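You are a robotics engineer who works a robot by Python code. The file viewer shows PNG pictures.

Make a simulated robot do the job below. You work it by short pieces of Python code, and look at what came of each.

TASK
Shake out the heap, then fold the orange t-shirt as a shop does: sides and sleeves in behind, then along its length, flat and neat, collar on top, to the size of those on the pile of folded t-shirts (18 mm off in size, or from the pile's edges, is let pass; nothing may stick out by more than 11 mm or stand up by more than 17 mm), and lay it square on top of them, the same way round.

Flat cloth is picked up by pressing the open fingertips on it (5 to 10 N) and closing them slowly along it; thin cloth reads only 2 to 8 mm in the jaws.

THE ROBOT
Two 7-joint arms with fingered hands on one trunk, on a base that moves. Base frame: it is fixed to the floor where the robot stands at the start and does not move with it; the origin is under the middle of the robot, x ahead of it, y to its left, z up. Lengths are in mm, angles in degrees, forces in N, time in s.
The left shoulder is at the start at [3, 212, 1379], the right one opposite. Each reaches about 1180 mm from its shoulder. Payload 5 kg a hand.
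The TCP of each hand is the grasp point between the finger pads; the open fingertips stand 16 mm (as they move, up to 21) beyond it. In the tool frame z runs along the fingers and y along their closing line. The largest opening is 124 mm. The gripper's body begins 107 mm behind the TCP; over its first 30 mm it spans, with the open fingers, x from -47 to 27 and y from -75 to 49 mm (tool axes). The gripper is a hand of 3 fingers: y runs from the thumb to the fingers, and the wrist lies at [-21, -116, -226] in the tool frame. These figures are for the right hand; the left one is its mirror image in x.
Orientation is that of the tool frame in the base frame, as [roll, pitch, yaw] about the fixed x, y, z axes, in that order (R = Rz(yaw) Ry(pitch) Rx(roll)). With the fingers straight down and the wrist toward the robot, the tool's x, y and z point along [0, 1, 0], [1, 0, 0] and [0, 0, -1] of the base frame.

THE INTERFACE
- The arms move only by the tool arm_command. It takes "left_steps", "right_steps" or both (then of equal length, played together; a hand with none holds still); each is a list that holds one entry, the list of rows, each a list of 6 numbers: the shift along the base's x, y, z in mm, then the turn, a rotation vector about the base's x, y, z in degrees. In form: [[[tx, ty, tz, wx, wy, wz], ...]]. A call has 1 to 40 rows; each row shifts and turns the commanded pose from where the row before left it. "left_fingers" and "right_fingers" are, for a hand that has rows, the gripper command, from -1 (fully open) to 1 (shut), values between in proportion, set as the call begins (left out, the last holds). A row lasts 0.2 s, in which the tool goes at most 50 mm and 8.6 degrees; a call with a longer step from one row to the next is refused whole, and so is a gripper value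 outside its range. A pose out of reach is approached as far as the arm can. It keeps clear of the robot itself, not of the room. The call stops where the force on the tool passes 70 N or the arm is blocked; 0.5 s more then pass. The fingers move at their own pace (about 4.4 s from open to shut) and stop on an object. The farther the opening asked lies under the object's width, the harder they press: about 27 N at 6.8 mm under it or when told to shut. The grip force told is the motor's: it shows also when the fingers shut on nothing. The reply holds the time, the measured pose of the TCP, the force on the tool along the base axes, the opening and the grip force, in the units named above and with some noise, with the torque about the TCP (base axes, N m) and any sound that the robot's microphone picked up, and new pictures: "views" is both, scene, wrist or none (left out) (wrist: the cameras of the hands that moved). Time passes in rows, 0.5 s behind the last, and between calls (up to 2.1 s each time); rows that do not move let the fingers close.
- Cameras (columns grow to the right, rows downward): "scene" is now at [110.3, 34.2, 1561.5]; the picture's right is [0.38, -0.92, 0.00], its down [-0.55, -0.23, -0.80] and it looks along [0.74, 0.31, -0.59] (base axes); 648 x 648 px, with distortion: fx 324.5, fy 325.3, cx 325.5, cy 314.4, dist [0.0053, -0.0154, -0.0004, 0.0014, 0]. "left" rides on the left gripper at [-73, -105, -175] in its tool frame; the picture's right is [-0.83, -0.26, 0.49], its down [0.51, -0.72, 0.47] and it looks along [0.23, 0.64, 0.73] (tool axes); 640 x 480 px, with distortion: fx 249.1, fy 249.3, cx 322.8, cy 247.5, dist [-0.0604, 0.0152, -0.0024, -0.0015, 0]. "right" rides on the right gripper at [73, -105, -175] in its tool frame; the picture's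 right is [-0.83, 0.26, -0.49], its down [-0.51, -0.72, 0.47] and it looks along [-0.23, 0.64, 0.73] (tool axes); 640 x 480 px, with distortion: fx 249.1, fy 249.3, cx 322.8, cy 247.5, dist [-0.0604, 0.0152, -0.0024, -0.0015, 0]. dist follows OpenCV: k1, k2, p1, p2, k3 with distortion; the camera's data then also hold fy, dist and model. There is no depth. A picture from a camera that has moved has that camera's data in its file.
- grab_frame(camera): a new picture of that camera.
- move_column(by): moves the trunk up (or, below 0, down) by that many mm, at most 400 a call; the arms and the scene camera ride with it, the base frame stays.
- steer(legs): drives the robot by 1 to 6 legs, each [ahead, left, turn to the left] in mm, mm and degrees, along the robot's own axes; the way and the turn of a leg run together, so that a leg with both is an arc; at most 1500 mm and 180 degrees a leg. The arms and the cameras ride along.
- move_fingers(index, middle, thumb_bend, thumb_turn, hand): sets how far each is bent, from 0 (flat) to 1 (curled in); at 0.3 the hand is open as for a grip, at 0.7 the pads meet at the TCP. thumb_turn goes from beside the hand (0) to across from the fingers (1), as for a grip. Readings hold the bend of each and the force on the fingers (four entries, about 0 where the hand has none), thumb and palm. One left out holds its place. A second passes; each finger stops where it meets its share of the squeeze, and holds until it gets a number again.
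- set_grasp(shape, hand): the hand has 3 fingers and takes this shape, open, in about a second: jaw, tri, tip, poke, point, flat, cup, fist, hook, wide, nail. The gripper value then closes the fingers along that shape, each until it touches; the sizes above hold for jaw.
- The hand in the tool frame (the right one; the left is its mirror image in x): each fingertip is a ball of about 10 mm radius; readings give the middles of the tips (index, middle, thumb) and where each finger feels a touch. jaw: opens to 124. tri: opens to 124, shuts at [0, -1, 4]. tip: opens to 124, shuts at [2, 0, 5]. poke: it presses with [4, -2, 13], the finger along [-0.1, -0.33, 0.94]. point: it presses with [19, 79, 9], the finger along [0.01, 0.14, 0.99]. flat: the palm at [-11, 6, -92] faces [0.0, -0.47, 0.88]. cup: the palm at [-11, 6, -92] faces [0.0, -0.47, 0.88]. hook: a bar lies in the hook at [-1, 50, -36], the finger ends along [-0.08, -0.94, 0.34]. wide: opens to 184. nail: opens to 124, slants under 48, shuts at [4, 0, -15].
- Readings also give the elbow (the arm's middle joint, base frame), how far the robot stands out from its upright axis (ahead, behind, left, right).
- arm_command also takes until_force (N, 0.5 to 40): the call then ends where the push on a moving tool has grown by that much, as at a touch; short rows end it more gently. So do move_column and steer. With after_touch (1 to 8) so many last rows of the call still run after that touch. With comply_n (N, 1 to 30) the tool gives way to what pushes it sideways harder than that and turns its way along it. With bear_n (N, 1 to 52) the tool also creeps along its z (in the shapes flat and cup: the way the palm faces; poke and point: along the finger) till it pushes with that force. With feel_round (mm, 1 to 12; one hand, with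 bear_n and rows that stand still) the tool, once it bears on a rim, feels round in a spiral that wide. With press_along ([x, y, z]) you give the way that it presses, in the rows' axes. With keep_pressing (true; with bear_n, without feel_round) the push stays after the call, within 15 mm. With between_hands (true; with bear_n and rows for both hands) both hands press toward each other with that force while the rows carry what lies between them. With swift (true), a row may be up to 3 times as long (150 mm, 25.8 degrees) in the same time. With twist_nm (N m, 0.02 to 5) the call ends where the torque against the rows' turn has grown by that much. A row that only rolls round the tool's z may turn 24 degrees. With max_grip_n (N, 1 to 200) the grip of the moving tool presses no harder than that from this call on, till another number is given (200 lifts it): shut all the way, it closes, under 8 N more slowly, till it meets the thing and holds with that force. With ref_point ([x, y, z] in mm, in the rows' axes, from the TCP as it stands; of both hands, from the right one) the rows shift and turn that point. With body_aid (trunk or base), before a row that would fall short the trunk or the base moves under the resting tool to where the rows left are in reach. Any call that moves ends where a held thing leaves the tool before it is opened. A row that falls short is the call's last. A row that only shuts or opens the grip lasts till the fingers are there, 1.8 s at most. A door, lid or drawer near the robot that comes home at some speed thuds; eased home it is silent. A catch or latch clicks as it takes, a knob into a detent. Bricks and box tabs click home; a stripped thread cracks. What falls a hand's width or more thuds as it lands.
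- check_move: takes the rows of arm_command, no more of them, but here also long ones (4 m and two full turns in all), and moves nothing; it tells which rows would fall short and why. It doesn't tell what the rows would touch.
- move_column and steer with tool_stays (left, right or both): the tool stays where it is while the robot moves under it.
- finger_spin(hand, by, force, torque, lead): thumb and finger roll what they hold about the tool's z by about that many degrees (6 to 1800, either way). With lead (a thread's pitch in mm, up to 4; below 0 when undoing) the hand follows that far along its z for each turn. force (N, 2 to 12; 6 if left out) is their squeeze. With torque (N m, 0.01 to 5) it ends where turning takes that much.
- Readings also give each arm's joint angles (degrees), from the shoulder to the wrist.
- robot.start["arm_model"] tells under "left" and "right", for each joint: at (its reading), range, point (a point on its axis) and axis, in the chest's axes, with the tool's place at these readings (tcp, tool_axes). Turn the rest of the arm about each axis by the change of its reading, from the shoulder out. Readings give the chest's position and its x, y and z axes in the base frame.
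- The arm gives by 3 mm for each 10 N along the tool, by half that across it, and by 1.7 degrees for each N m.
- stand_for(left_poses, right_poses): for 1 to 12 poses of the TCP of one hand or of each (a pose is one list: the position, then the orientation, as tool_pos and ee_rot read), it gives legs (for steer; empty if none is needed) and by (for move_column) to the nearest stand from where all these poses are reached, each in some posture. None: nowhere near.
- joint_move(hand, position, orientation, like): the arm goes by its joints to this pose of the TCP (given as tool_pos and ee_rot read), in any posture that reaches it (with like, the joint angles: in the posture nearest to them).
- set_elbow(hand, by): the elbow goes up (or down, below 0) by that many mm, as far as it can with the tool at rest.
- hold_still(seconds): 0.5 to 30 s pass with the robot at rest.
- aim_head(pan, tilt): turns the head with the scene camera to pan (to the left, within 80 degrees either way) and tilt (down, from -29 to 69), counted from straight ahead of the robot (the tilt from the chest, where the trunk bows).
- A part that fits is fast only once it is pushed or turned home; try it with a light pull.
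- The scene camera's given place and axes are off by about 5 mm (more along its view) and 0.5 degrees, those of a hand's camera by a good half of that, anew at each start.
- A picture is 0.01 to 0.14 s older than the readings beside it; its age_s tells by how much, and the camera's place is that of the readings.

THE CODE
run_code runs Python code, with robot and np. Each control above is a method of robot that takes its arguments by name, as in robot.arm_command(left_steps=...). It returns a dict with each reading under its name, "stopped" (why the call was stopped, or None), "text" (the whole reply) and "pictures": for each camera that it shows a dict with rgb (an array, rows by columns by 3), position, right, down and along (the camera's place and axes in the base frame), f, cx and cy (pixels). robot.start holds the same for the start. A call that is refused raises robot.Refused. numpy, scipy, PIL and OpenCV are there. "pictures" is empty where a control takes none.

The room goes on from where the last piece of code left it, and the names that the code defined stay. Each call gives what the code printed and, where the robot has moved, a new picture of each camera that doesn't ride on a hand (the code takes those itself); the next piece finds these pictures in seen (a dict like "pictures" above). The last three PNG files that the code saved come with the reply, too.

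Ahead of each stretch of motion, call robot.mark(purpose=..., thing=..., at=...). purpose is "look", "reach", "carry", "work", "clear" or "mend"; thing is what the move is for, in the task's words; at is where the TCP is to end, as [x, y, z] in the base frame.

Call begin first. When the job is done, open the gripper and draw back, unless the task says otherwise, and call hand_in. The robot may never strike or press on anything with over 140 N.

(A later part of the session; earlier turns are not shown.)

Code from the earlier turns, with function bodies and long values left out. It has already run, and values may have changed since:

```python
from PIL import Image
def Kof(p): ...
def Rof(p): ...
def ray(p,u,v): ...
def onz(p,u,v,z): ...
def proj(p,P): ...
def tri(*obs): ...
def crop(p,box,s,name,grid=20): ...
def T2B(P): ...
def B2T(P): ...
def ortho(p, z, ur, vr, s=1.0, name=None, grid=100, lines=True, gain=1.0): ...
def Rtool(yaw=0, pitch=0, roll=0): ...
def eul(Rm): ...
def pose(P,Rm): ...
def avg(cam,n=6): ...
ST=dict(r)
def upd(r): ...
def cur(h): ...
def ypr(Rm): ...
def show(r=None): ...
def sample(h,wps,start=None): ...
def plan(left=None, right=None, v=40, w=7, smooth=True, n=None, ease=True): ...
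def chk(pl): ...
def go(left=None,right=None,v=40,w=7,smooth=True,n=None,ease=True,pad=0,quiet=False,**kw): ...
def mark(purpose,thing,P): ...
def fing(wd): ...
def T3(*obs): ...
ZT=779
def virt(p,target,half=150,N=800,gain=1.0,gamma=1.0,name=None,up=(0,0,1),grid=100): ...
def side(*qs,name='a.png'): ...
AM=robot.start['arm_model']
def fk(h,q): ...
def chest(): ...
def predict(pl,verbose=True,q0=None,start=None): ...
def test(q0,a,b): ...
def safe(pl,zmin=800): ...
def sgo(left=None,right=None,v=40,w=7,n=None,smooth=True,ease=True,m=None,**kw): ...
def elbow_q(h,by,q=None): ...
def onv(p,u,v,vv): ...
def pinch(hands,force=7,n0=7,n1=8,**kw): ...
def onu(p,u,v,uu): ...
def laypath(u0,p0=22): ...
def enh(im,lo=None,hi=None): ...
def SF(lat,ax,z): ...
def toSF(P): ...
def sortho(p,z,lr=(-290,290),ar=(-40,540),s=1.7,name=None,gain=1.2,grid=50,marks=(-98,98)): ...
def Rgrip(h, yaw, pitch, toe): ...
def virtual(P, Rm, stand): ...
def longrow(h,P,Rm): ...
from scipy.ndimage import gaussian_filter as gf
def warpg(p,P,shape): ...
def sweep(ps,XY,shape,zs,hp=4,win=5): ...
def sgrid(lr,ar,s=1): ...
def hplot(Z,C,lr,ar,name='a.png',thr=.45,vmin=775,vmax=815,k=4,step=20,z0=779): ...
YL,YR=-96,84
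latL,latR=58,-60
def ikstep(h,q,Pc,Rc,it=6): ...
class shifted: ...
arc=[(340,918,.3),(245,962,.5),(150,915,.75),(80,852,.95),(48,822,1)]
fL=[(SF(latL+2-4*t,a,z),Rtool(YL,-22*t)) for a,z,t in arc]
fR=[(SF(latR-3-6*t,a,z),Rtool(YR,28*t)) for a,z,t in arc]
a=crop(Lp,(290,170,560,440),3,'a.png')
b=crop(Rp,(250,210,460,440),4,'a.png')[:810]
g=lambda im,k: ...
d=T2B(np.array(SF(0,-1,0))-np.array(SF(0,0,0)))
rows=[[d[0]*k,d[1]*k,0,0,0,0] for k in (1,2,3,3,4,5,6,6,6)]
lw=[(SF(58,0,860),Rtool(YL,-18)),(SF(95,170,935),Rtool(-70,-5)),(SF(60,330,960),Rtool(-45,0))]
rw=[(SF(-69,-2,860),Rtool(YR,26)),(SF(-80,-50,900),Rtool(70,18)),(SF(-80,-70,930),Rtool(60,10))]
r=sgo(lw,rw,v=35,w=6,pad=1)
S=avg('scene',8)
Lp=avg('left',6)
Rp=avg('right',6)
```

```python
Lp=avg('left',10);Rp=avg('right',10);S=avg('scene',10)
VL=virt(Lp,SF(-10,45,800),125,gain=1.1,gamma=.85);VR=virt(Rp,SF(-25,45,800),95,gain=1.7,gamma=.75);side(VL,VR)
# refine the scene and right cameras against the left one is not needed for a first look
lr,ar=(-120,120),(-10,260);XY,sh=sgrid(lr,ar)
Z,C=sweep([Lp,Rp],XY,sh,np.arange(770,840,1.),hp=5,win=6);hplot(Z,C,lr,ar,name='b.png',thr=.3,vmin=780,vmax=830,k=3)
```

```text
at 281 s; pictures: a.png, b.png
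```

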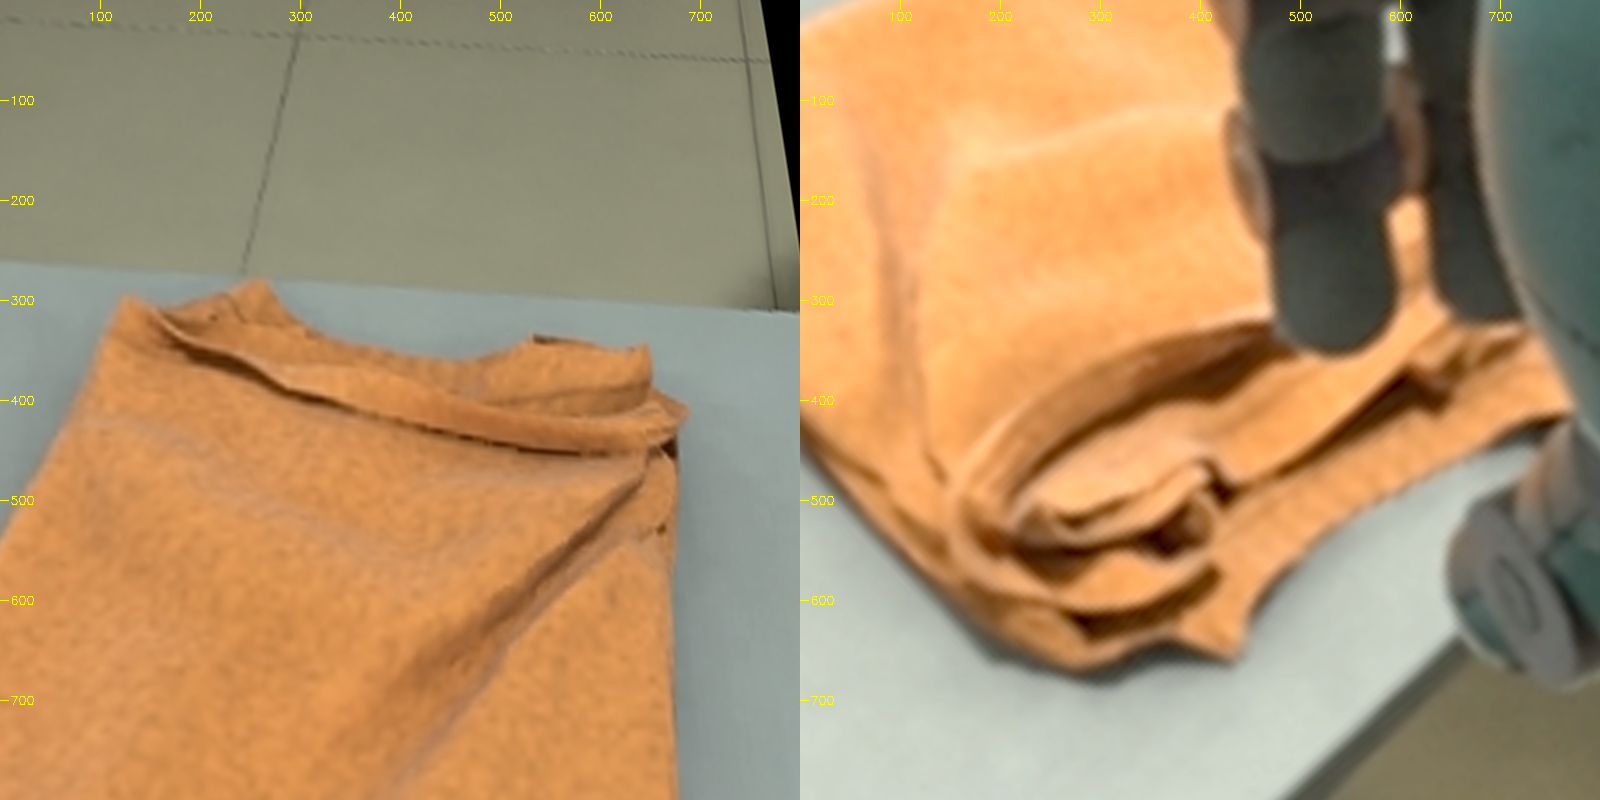

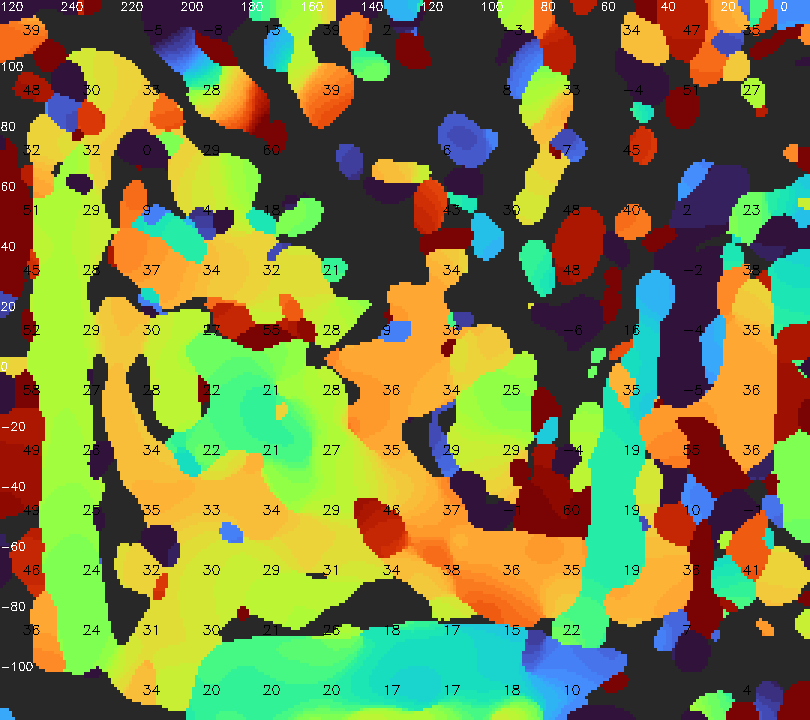

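```python
V1=Lp
lw=[([865,150,945],Rtool(-52,0))];rw=[([640,-200,930],Rtool(5,0))]
r=sgo(lw,rw,v=25,w=6,right_fingers=fing(90),pad=2,m=('look','hem of the folded orange t-shirt',lw[0][0]))
Lp=avg('left',10);V2=Lp
lr,ar=(-120,120),(-10,260);XY,sh=sgrid(lr,ar)
Z,C=sweep([V1,V2],XY,sh,np.arange(770,840,1.),hp=5,win=4);im=hplot(Z,C,lr,ar,name=None,thr=.45,vmin=780,vmax=830,k=3,step=14)
side(im,sortho(V2,ZT+25,lr,ar,3,grid=20,gain=1.1))
```

```text
left pred vmax 439 zmin 973 err 0.0 elbow [ 382.  312. 1072.] q [ 47.  26. -20.  74.  58. -78. -41.]
right pred vmax -166 zmin 1031 err 0.0 elbow [ 319. -620. 1106.] q [ 46.  44. -61. 122.  23. -80.  61.]
stopped: None
left P [864.8 149.8 945.4] ypr [-52.1  -0.    0.2] F [0.3 0.1 0.3] w 29.3 g 0.0 elbow [ 382.  312. 1073.] q [ 47.  26. -20.  74.  58. -78. -41.]
right P [ 640.8 -200.1  930.6] ypr [5.  0.3 0.5] F [-0.3  0.5  0.2] w 89.1 g 0.0 elbow [ 315. -620. 1104.] q [ 45.  44. -60. 122.  23. -80.  61.]
t 284.7 base [ 71. -98.] 0.0 out [860.0, 260.0, 500.0, 610.0] chest [  53. -100. 1382.]
at 285 s; pictures: scene, a.png
```

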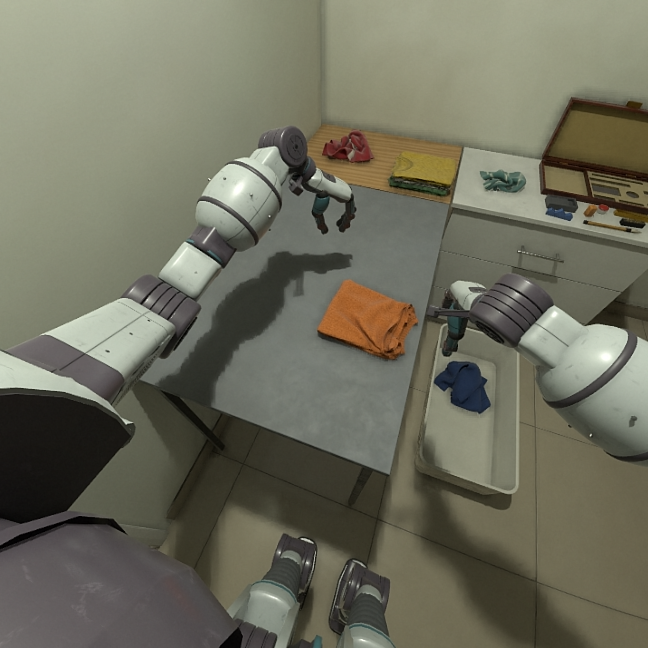

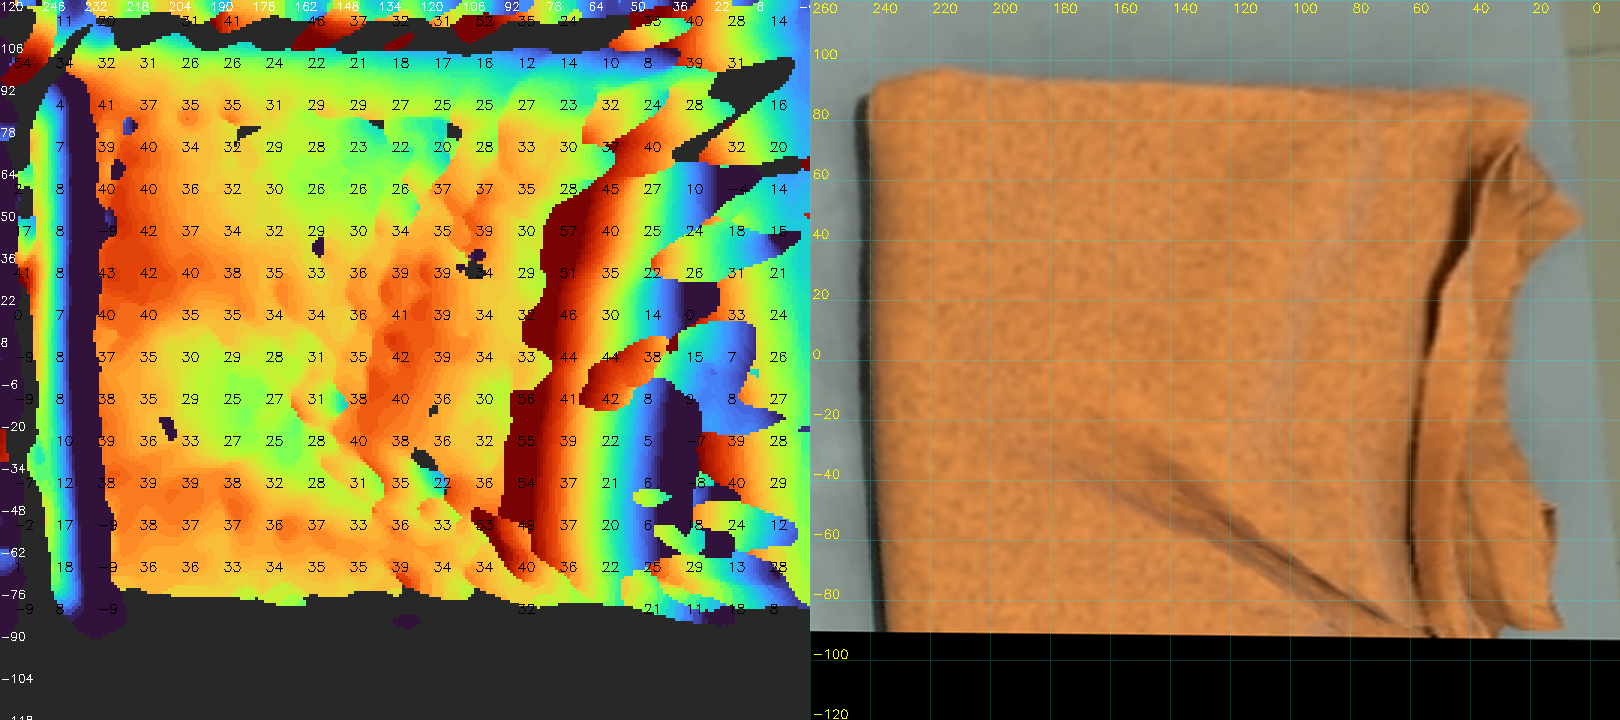

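```python
for lr,ar in (((120,260),(20,200)),((-60,100),(262,330))):
    XY,sh=sgrid(lr,ar,.5);zs=np.arange(755,810,1.);sc=[]
    for z in zs:
        W=[]
        for p in (V1,V2):
            g=warpg(p,np.c_[XY,np.full(len(XY),z)],sh);g=np.where(np.isnan(g),np.nanmean(g),g);g=gf(g,.8)-gf(g,5);g=np.clip(g,-.01,.01);W.append(g/g.std())
        sc.append((W[0]*W[1]).mean())
    print(zs[np.argmax(sc)],np.max(sc).round(2))
Rp=avg('right',8);S=avg('scene',10)
side(virt(Rp,SF(-10,110,795),150,gain=1.6,gamma=.8),virt(S,SF(-10,120,795),160,gain=1.4,gamma=.8))
```

```text
784.0 0.86
779.0 0.57
at 285 s; pictures: a.png
```

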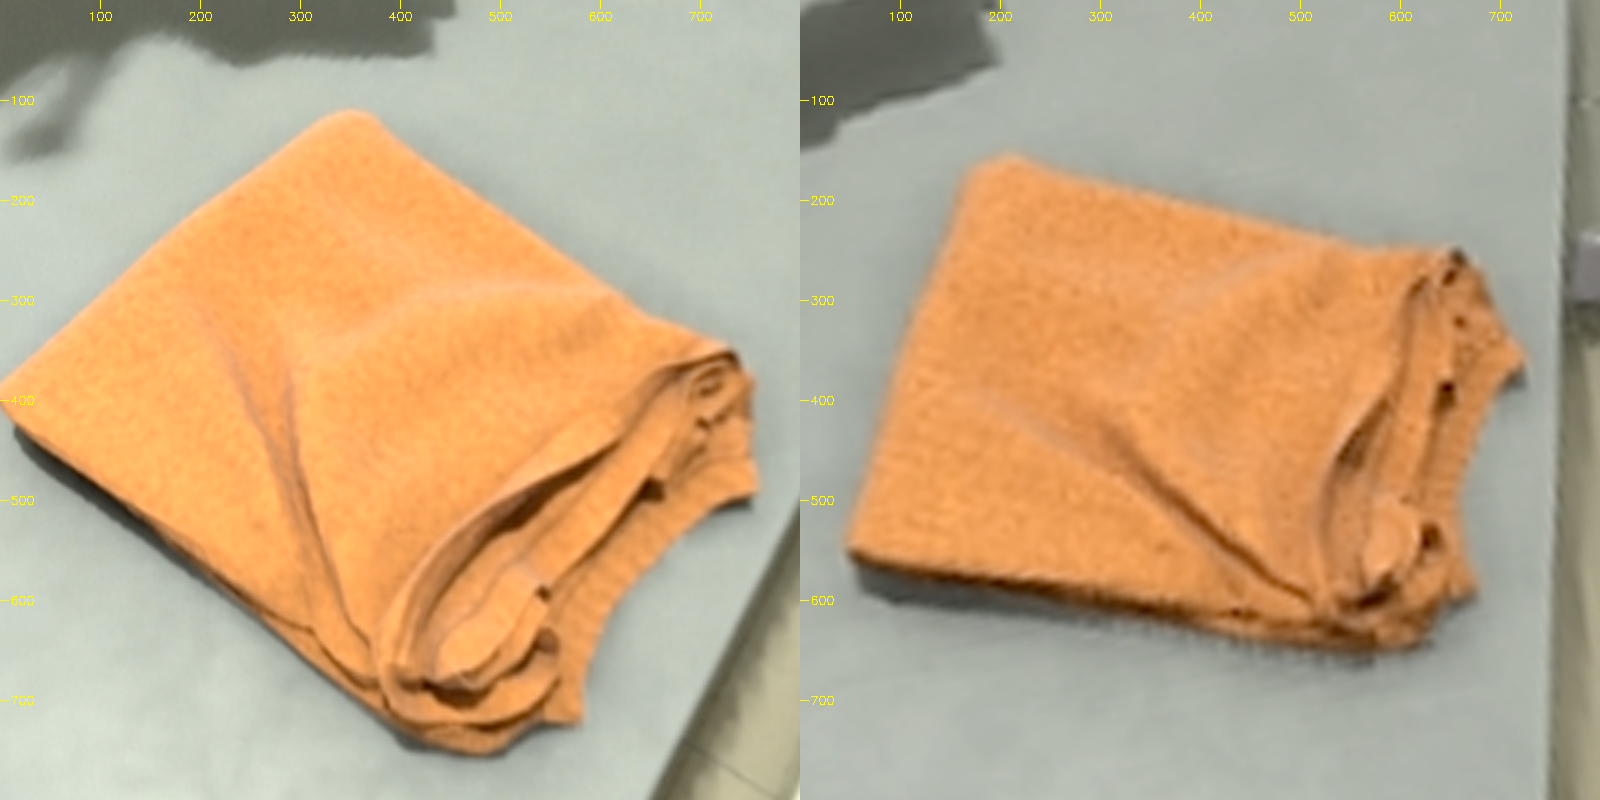

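```python
print(ST.keys())
ps=avg('scene',4)
from PIL import Image
Image.fromarray(ps['rgb'].astype(np.uint8)).resize((1296,1296),Image.LANCZOS).save('scene.png')
pl_=avg('left',4); pr_=avg('right',4)
Image.fromarray(np.hstack([pl_['rgb'],pr_['rgb']]).astype(np.uint8)).save('wr.png')
```

```text
dict_keys(['stopped', 'text', 't', 'left_tool_pos', 'left_ee_rot', 'left_contact_force', 'left_torque', 'left_width', 'left_grip_force', 'left_shape', 'left_bend', 'left_finger forces', 'left_fingertips', 'left_joint angles', 'left_elbow', 'right_tool_pos', 'right_ee_rot', 'right_contact_force', 'right_torque', 'right_width', 'right_grip_force', 'right_shape', 'right_bend', 'right_finger forces', 'right_fingertips', 'right_joint angles', 'right_elbow', 'trunk travel left (down, up)', 'robot x, y, heading', 'stands out', 'chest position', 'chest axes', 'head pan, tilt', 'pictures', "left joints allow a turn about the tool's z of", "right joints allow a turn about the tool's z of", 'stopped in row 4 (left hand)', 'left_mean force', 'left_touch', 'right_mean force', 'stopped in row 14 (left hand)', 'the left forearm leant on something, up to 33 N', 'stops so far', 'stopped in row 6 (left hand)', 'the left forearm leant on something, up to 7 N', 'stopped in leg 1', 'the left forearm leant on something, up to 44 N', 'stopped in row 7 (left hand)', 'the left forearm leant on something, up to 8 N', 'the left forearm leant on something, up to 4 N'])
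at 285 s; pictures: scene.png, wr.png
```

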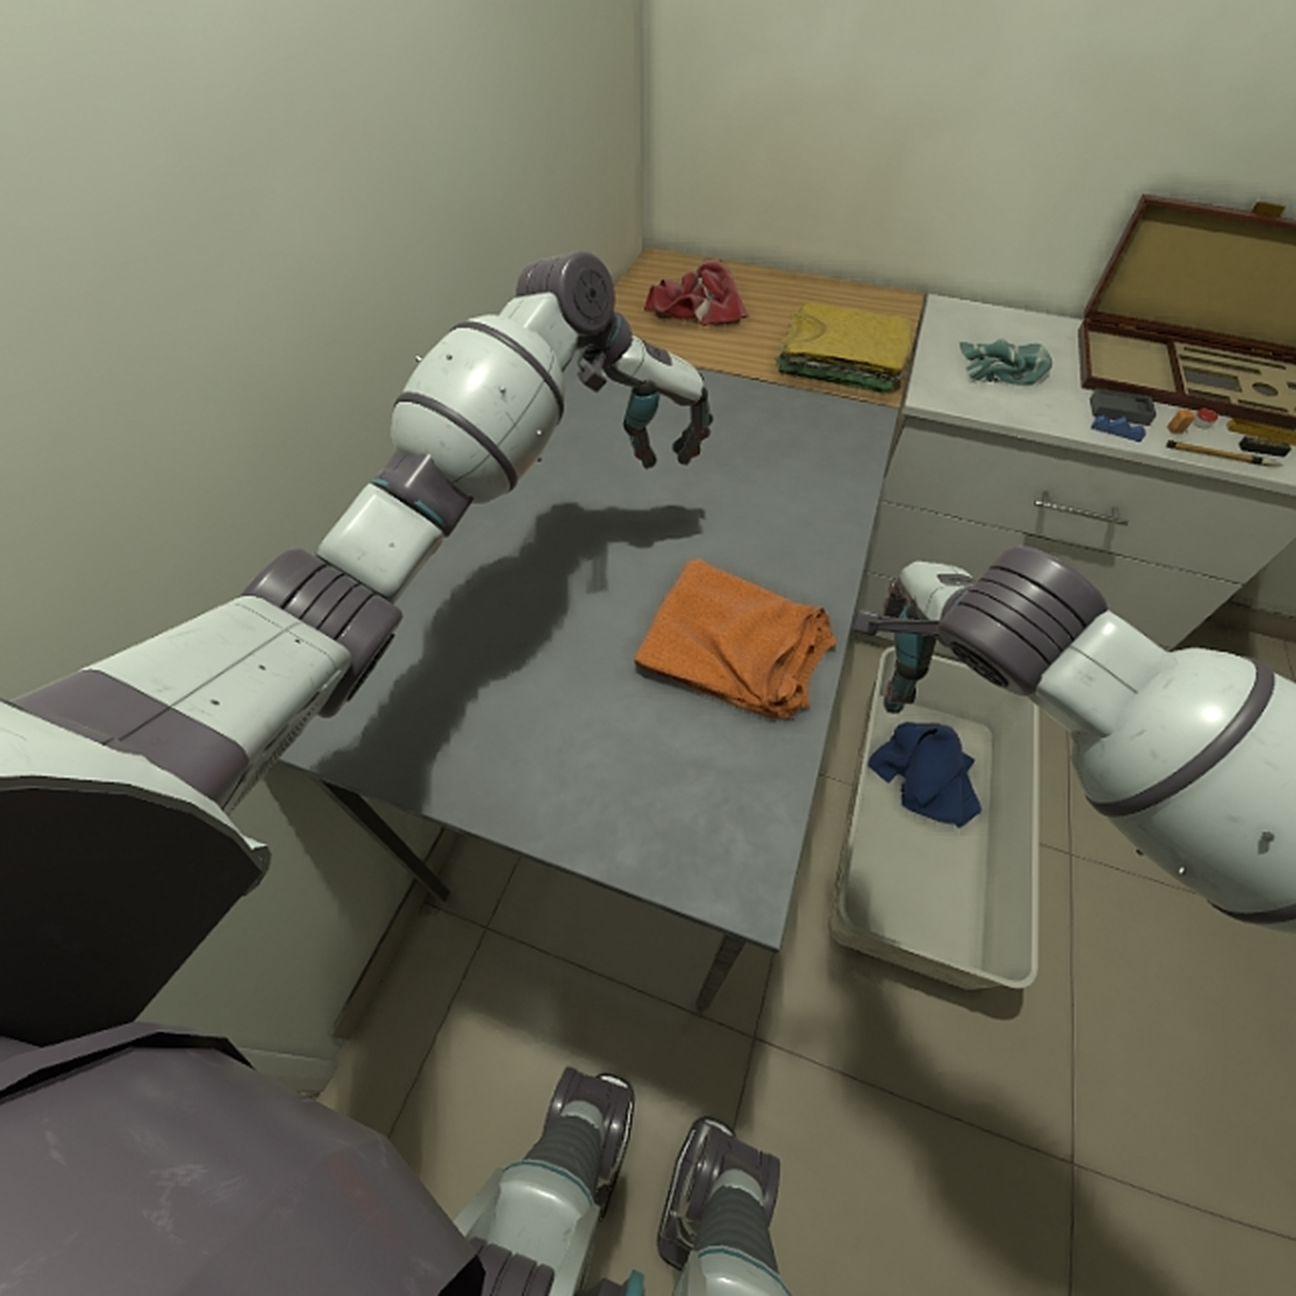

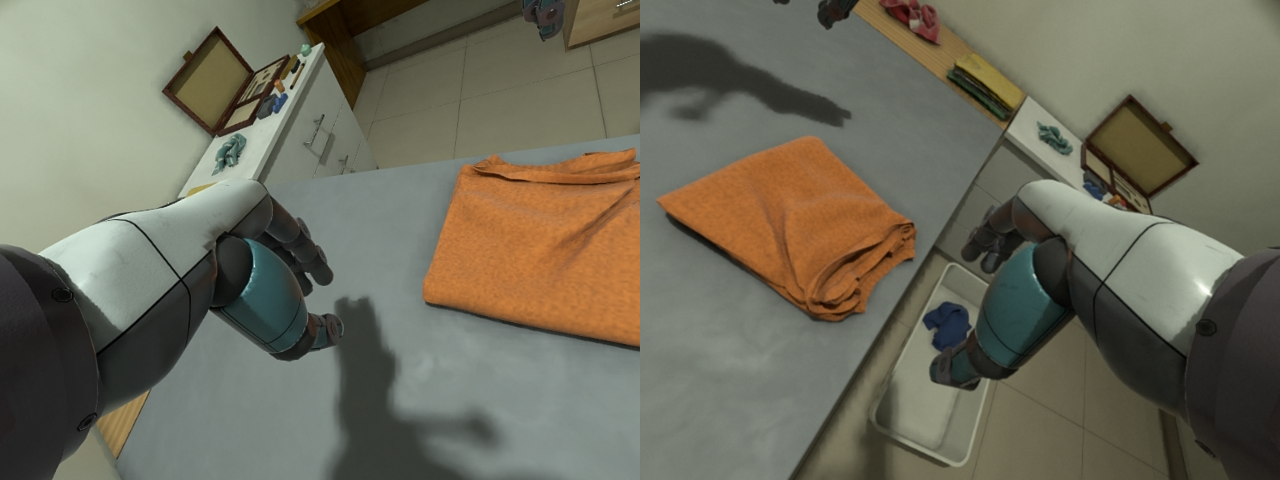

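```python
pr_=avg('right',12); pl_=avg('left',12); ps=avg('scene',12)
a=virt(pr_,SF(-10,60,795),half=130,N=1100,gain=1.15,name='a.png',grid=10000)
b=virt(pl_,SF(-10,110,795),half=170,N=1000,gain=1.15,name='b.png',grid=10000)
c=virt(ps,SF(-10,110,795),half=170,N=1000,gain=1.3,name='c.png',grid=10000)
```

```text
at 285 s; pictures: a.png, b.png, c.png
```

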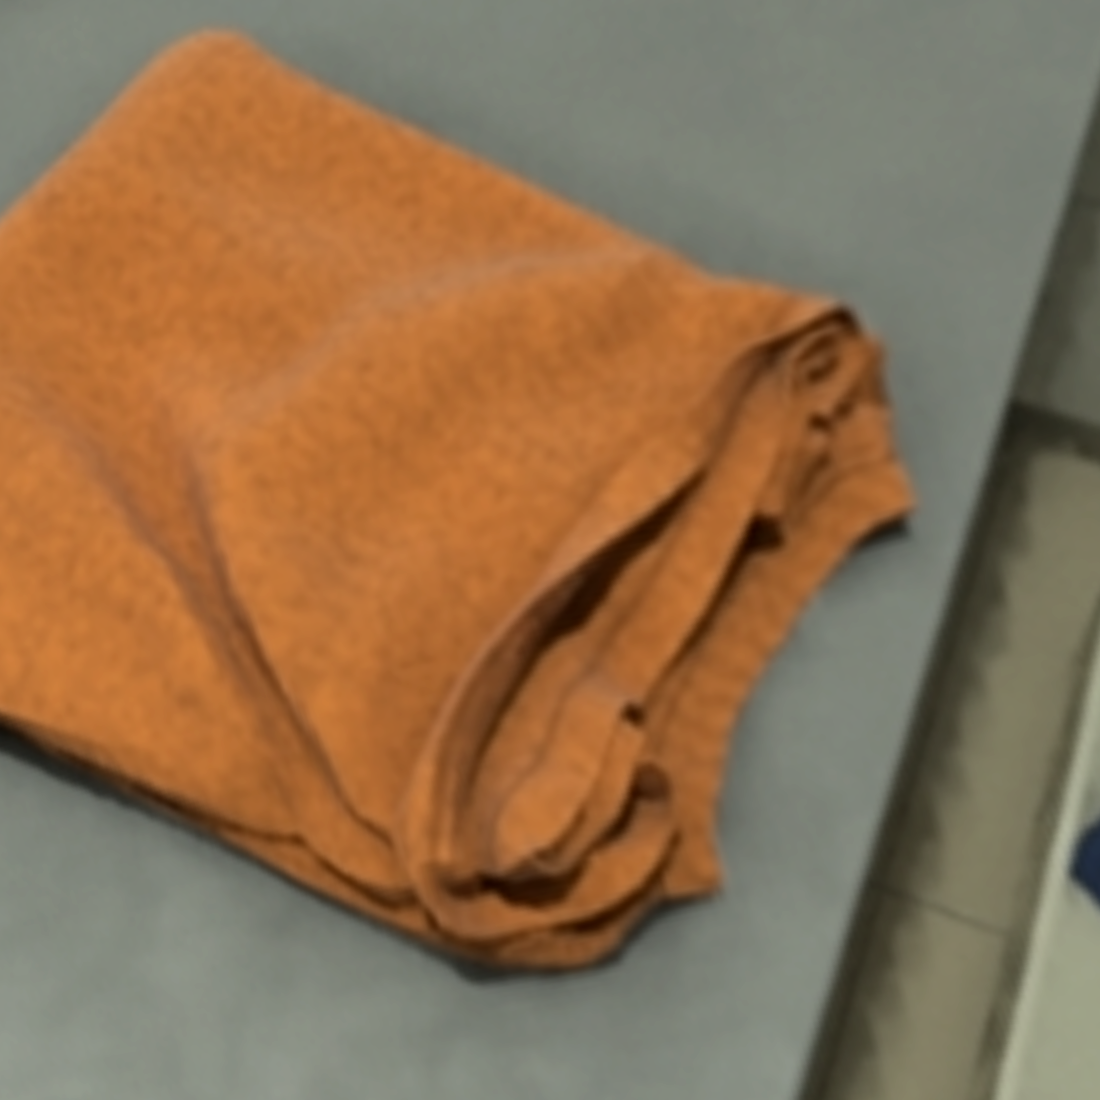

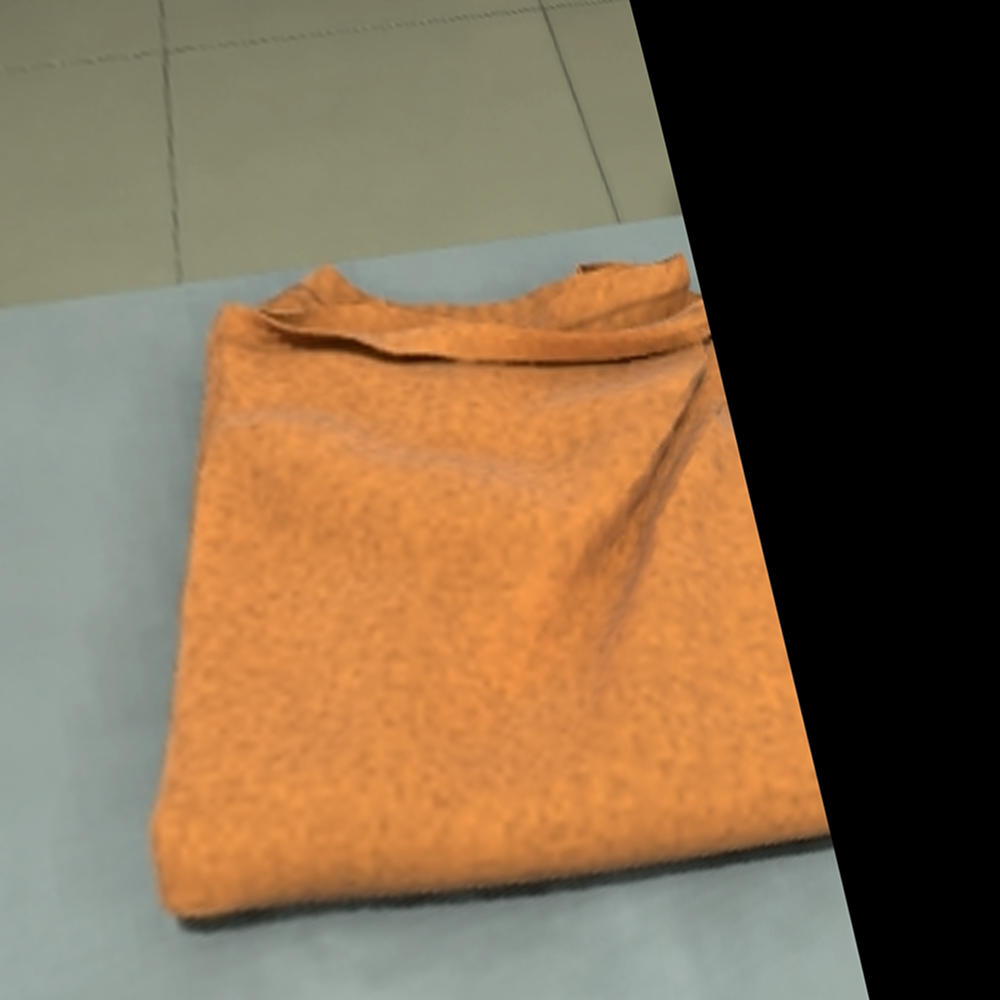

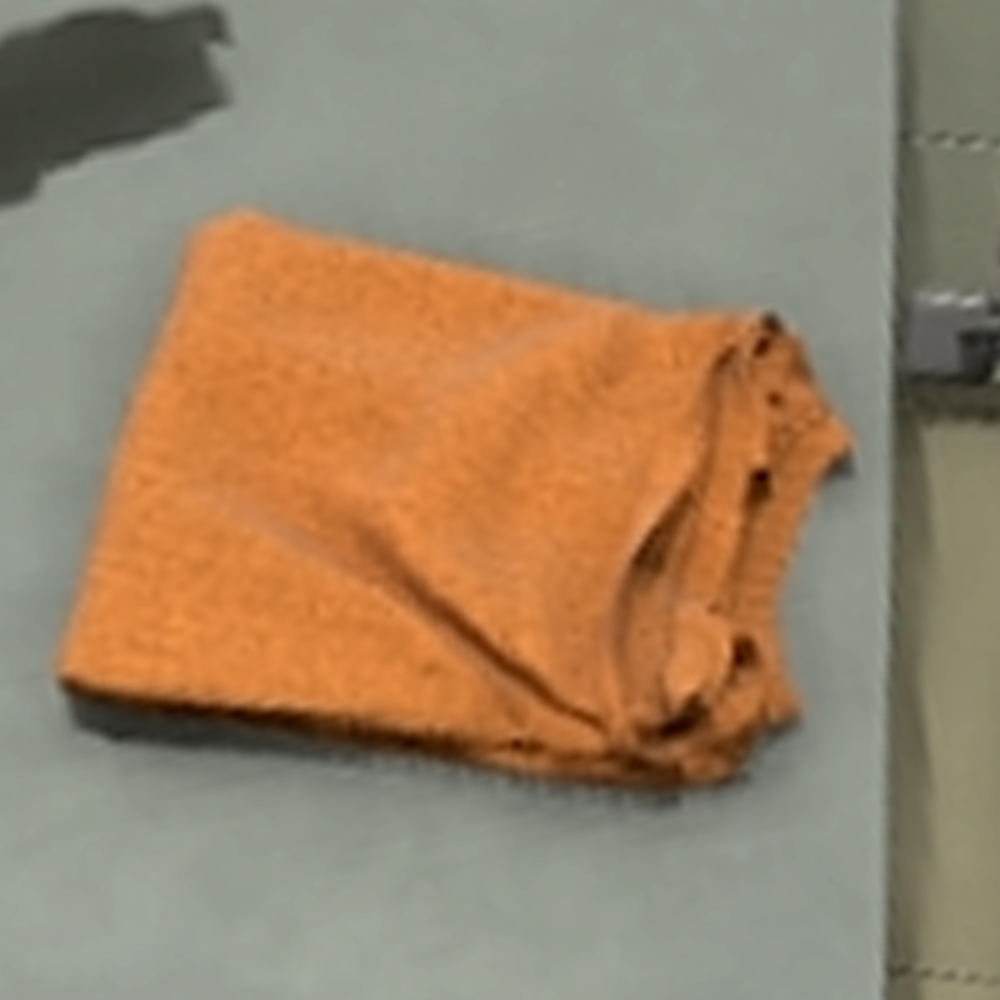

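```python
print(ST['robot x, y, heading'],ST['stands out'],B2T(np.array(ST['right_elbow'])).round(),B2T(np.array(ST['left_elbow'])).round())
mark('reach','collar end of the folded orange t-shirt',(773,-430,931))
r=robot.steer(legs=[[0,-295,0],[0,-935,90]]);upd(r);show(r)
x,y,hd=ST['robot x, y, heading'];print(B2T(np.array([x,y,0.])).round(),hd-17, ST['stands out'])
```

```text
[96.5, -72.5, 17.0] [860.0, 260.0, 500.0, 610.0] [ 315. -620. 1104.] [ 382.  312. 1073.]
stopped: None
left P [ 395.1 -196.9  945.4] ypr [39.7 -0.   0.2] F [0.2 0.2 0.2] w 29.3 g 0.0 elbow [ 248. -684. 1073.] q [ 47.  26. -20.  74.  58. -78. -41.]
right P [ 751.8 -409.6  930.1] ypr [96.8  0.3  0.6] F [-0.2 -0.   0.1] w 89.1 g 0.1 elbow [1182. -722. 1104.] q [ 45.  44. -60. 122.  23. -80.  61.]
t 296.0 base [ 670. -987.] 91.8 out [860.0, 260.0, 500.0, 610.0] chest [  670. -1000.  1382.]
[ 670. -987.    0.] 91.8 [860.0, 260.0, 500.0, 610.0]
at 296 s; pictures: scene
```

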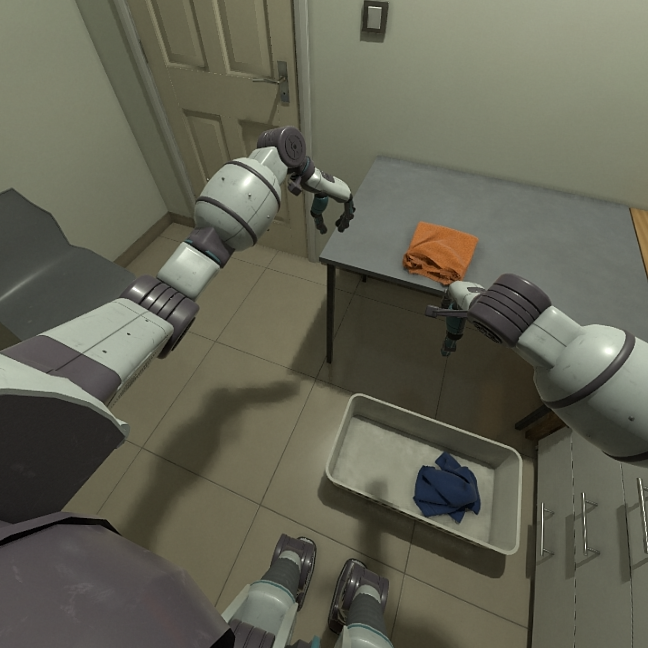

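```python
ps=avg('scene',10)
ortho(ps,779,(300,1100),(-300,300),s=1.3,name='a.png',grid=100,gain=1.2)
ortho(ps,190,(400,1500),(-1000,-200),s=1.0,name='b.png',grid=100,gain=1.3)
pr_=avg('right',8); pl_=avg('left',8)
Image.fromarray(np.hstack([pl_['rgb'],pr_['rgb']]).astype(np.uint8)).save('c.png')
print(ST['trunk travel left (down, up)'],ST['chest axes'])
```

```text
[-565.0, -1.0] [[-0.3191, 0.9412, -0.1107], [-0.9471, -0.3211, 0.0], [-0.0355, 0.1048, 0.9939]]
at 296 s; pictures: a.png, b.png, c.png
```

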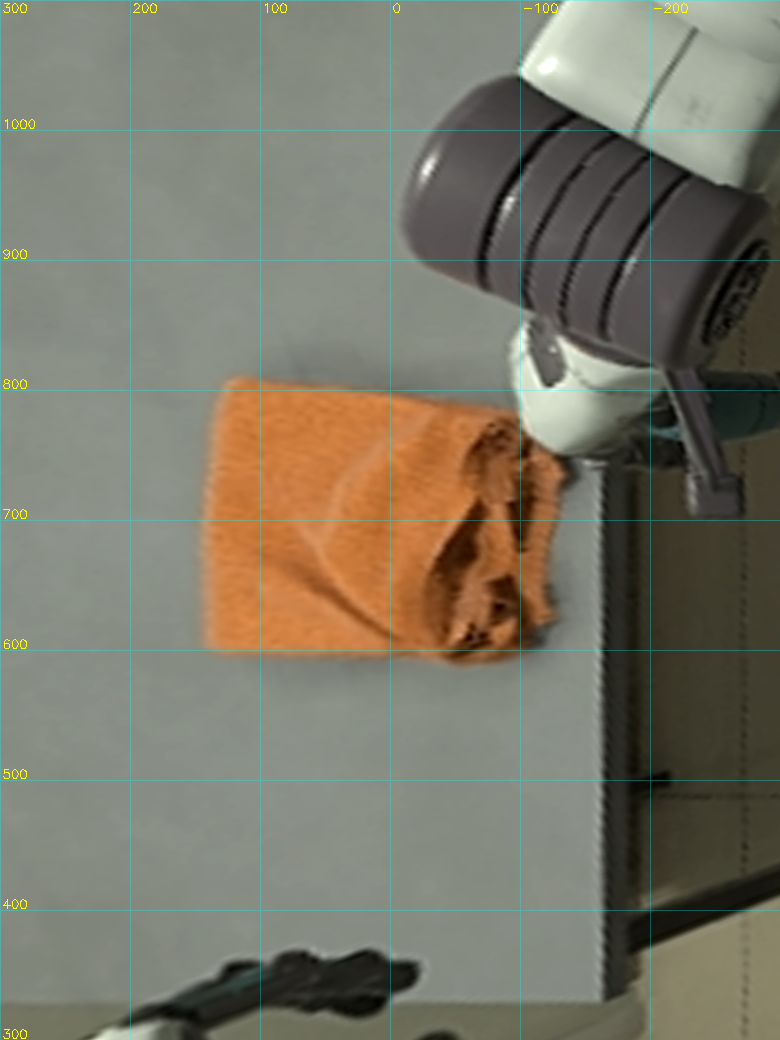

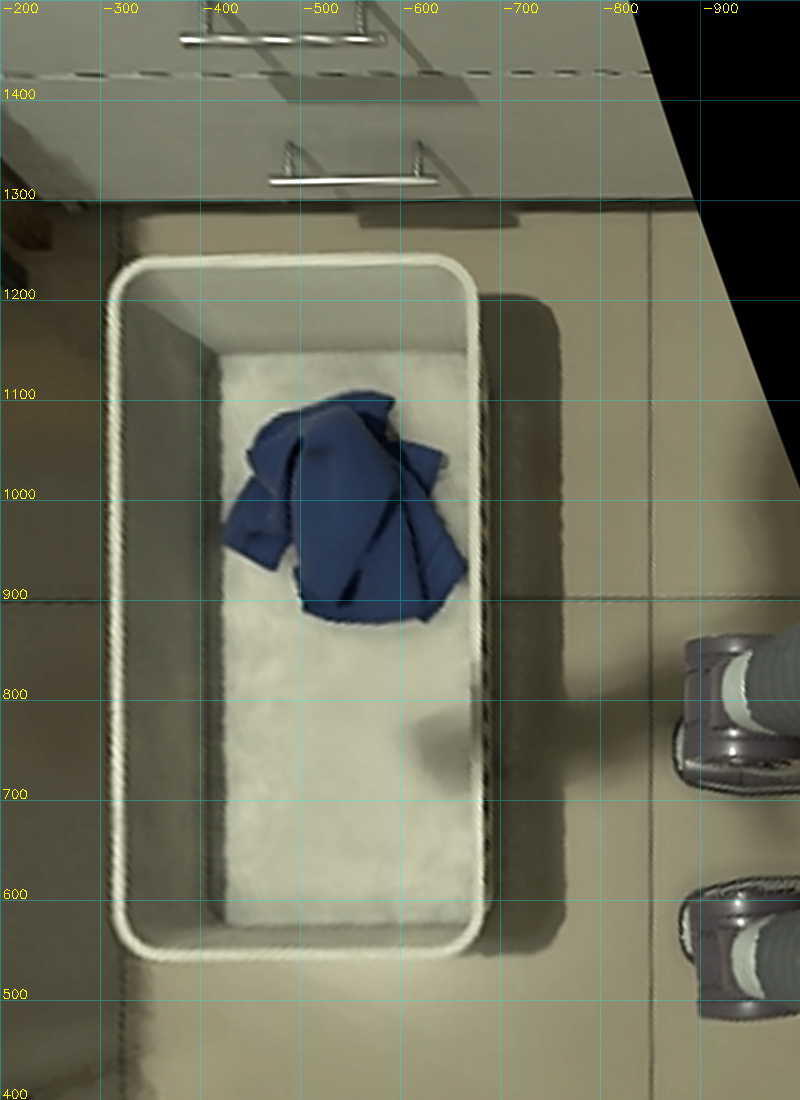

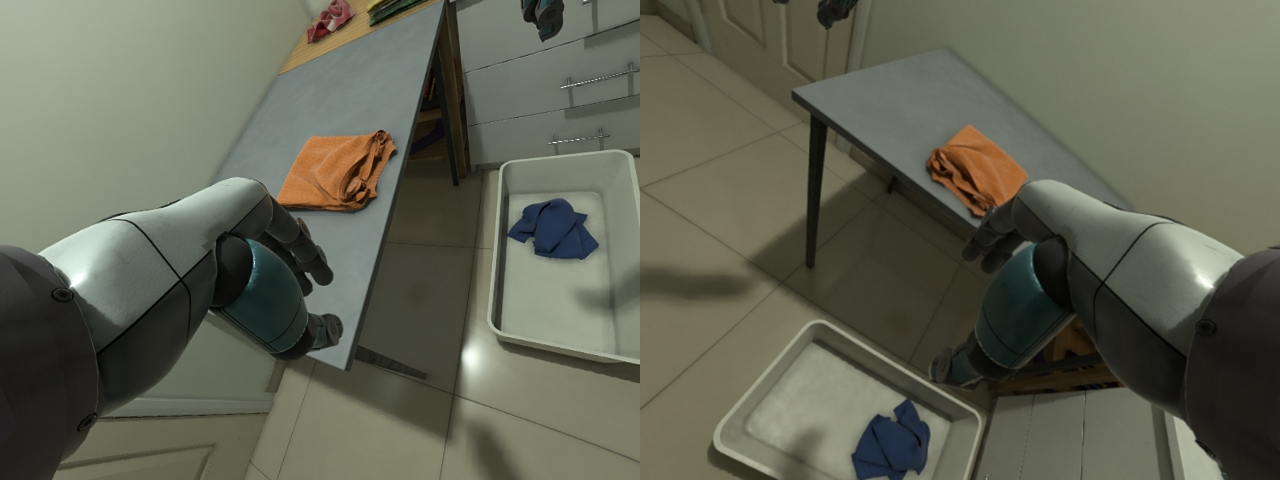

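```python
pr_=avg('right',14); pl_=avg('left',14)
a=virt(pr_,SF(-10,70,795),half=140,N=1000,gain=1.3,name='a.png',grid=100)
b=virt(pl_,SF(-10,90,795),half=150,N=1000,gain=1.2,name='b.png',grid=100)
c=virt(ps,SF(-10,90,795),half=150,N=900,gain=1.2,name='c.png',grid=100)
print(AM['right']['range'],AM['left']['range'])
```

```text
[[-66.0, 170.0], [-23.0, 147.0], [-147.0, 147.0], [2.0, 144.0], [-164.0, 164.0], [-115.0, 115.0], [-172.0, 172.0]] [[-66.0, 170.0], [-23.0, 147.0], [-147.0, 147.0], [2.0, 144.0], [-164.0, 164.0], [-115.0, 115.0], [-172.0, 172.0]]
at 296 s; pictures: a.png, b.png, c.png
```

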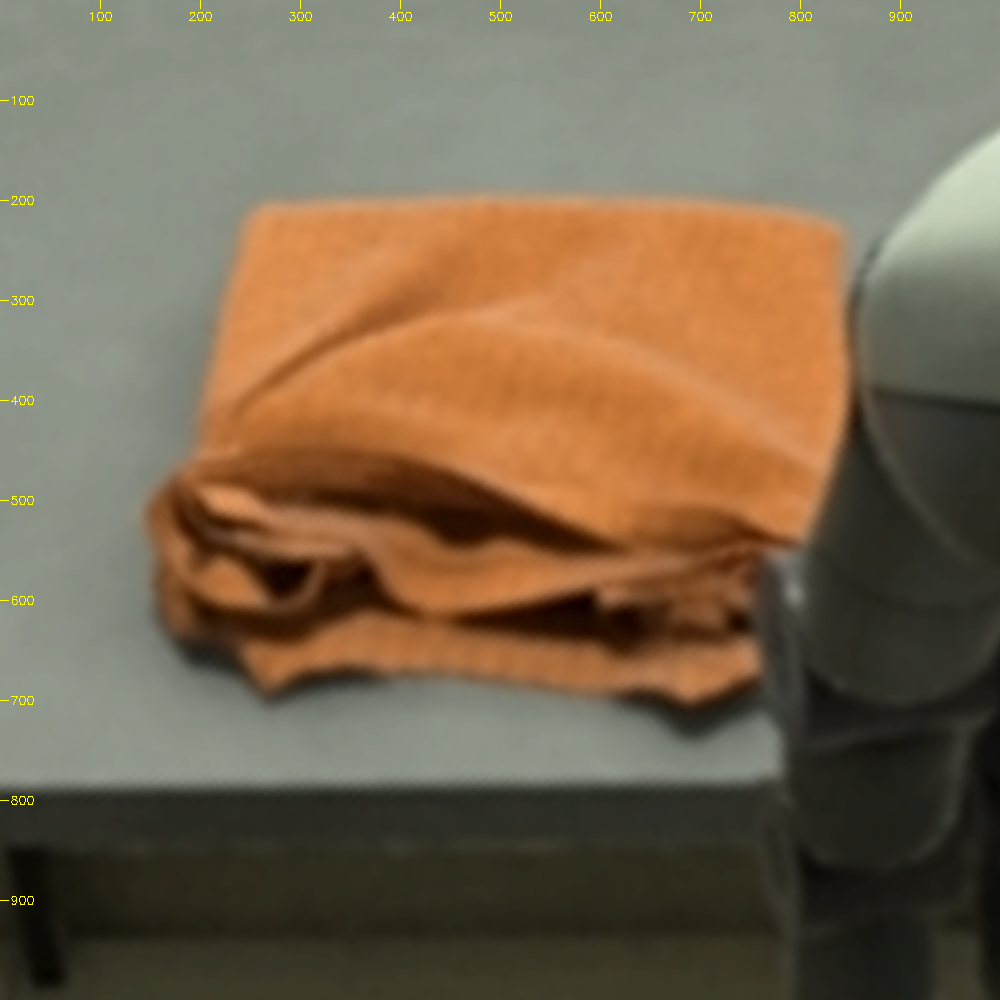

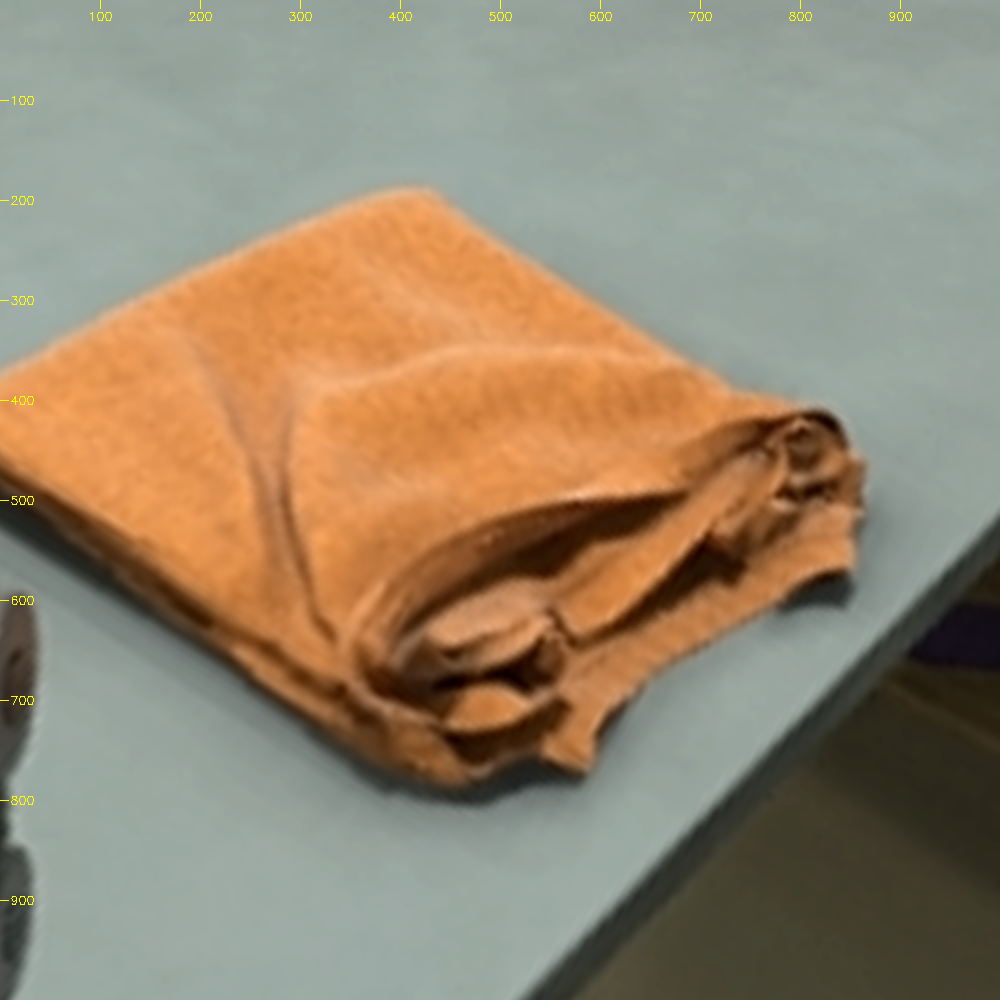

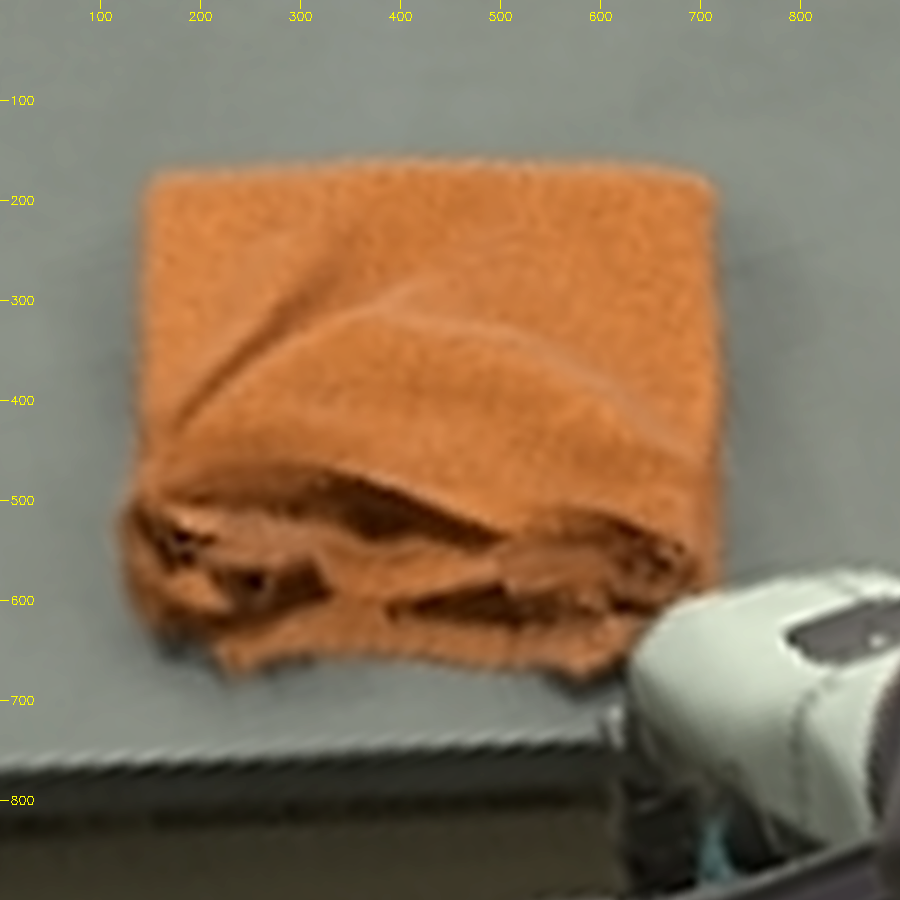

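```python
for nm,pa,pb,pc in [('near tip',(272,693),(588,770),(235,668)),('far tip',(690,700),(850,572),(575,675)),('lip L',(175,478),(358,650),(138,492)),('lip R',(625,548),(685,492),(500,540)),('far corner',(790,540),(810,412),(690,560)),('inner step',(368,545),(555,610),(315,558)),('ridge apex',(450,318),(295,385),(375,305))]:
    print(nm,T3((a,*pa),(b,*pb)),T3((a,*pa),(c,*pc)),T3((b,*pb),(c,*pc)))
```

```text
near tip (array([ 638.8, -122.7,  777.9]), [1.7, 1.7]) (array([627.4, -68.1, 727.6]), [3.8, 3.8]) (array([ 627. , -131.9,  791.1]), [3.0, 3.0])
far tip (array([ 745.3, -137.2,  786.2]), [1.3, 1.3]) (array([ 734.8, -168. ,  811.4]), [5.9, 5.9]) (array([ 732.6, -144.8,  794.9]), [3.9, 3.9])
lip L (array([609.8, -69.4, 809.7]), [1.6, 1.6]) (array([599.2, -40.2, 785.2]), [5.0, 5.0]) (array([598.4, -82. , 822.6]), [3.2, 3.2])
lip R (array([731.8, -87.3, 798.6]), [2.0, 2.0]) (array([721.2, -96.8, 803.4]), [9.1, 9.1]) (array([ 712.3, -101.2,  813.7]), [4.3, 4.3])
far corner (array([ 772.9, -103.4,  812.5]), [2.2, 2.2]) (array([ 763.6, -153.9,  845.3]), [0.6, 0.6]) (array([ 772.6, -106.4,  809.3]), [6.6, 6.6])
inner step (array([662.7, -92.1, 802. ]), [0.7, 0.7]) (array([657.5, -90. , 796.8]), [5.2, 5.2]) (array([ 653.6, -100.6,  808.6]), [3.9, 3.9])
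ridge apex (array([684.3,  26.3, 810. ]), [4.8, 4.8]) (array([680.7,  26.9, 803.8]), [2.3, 2.3]) (array([678.3,  17.8, 816.7]), [5.0, 5.0])
at 296 s; pictures: none, as the robot has not moved
```

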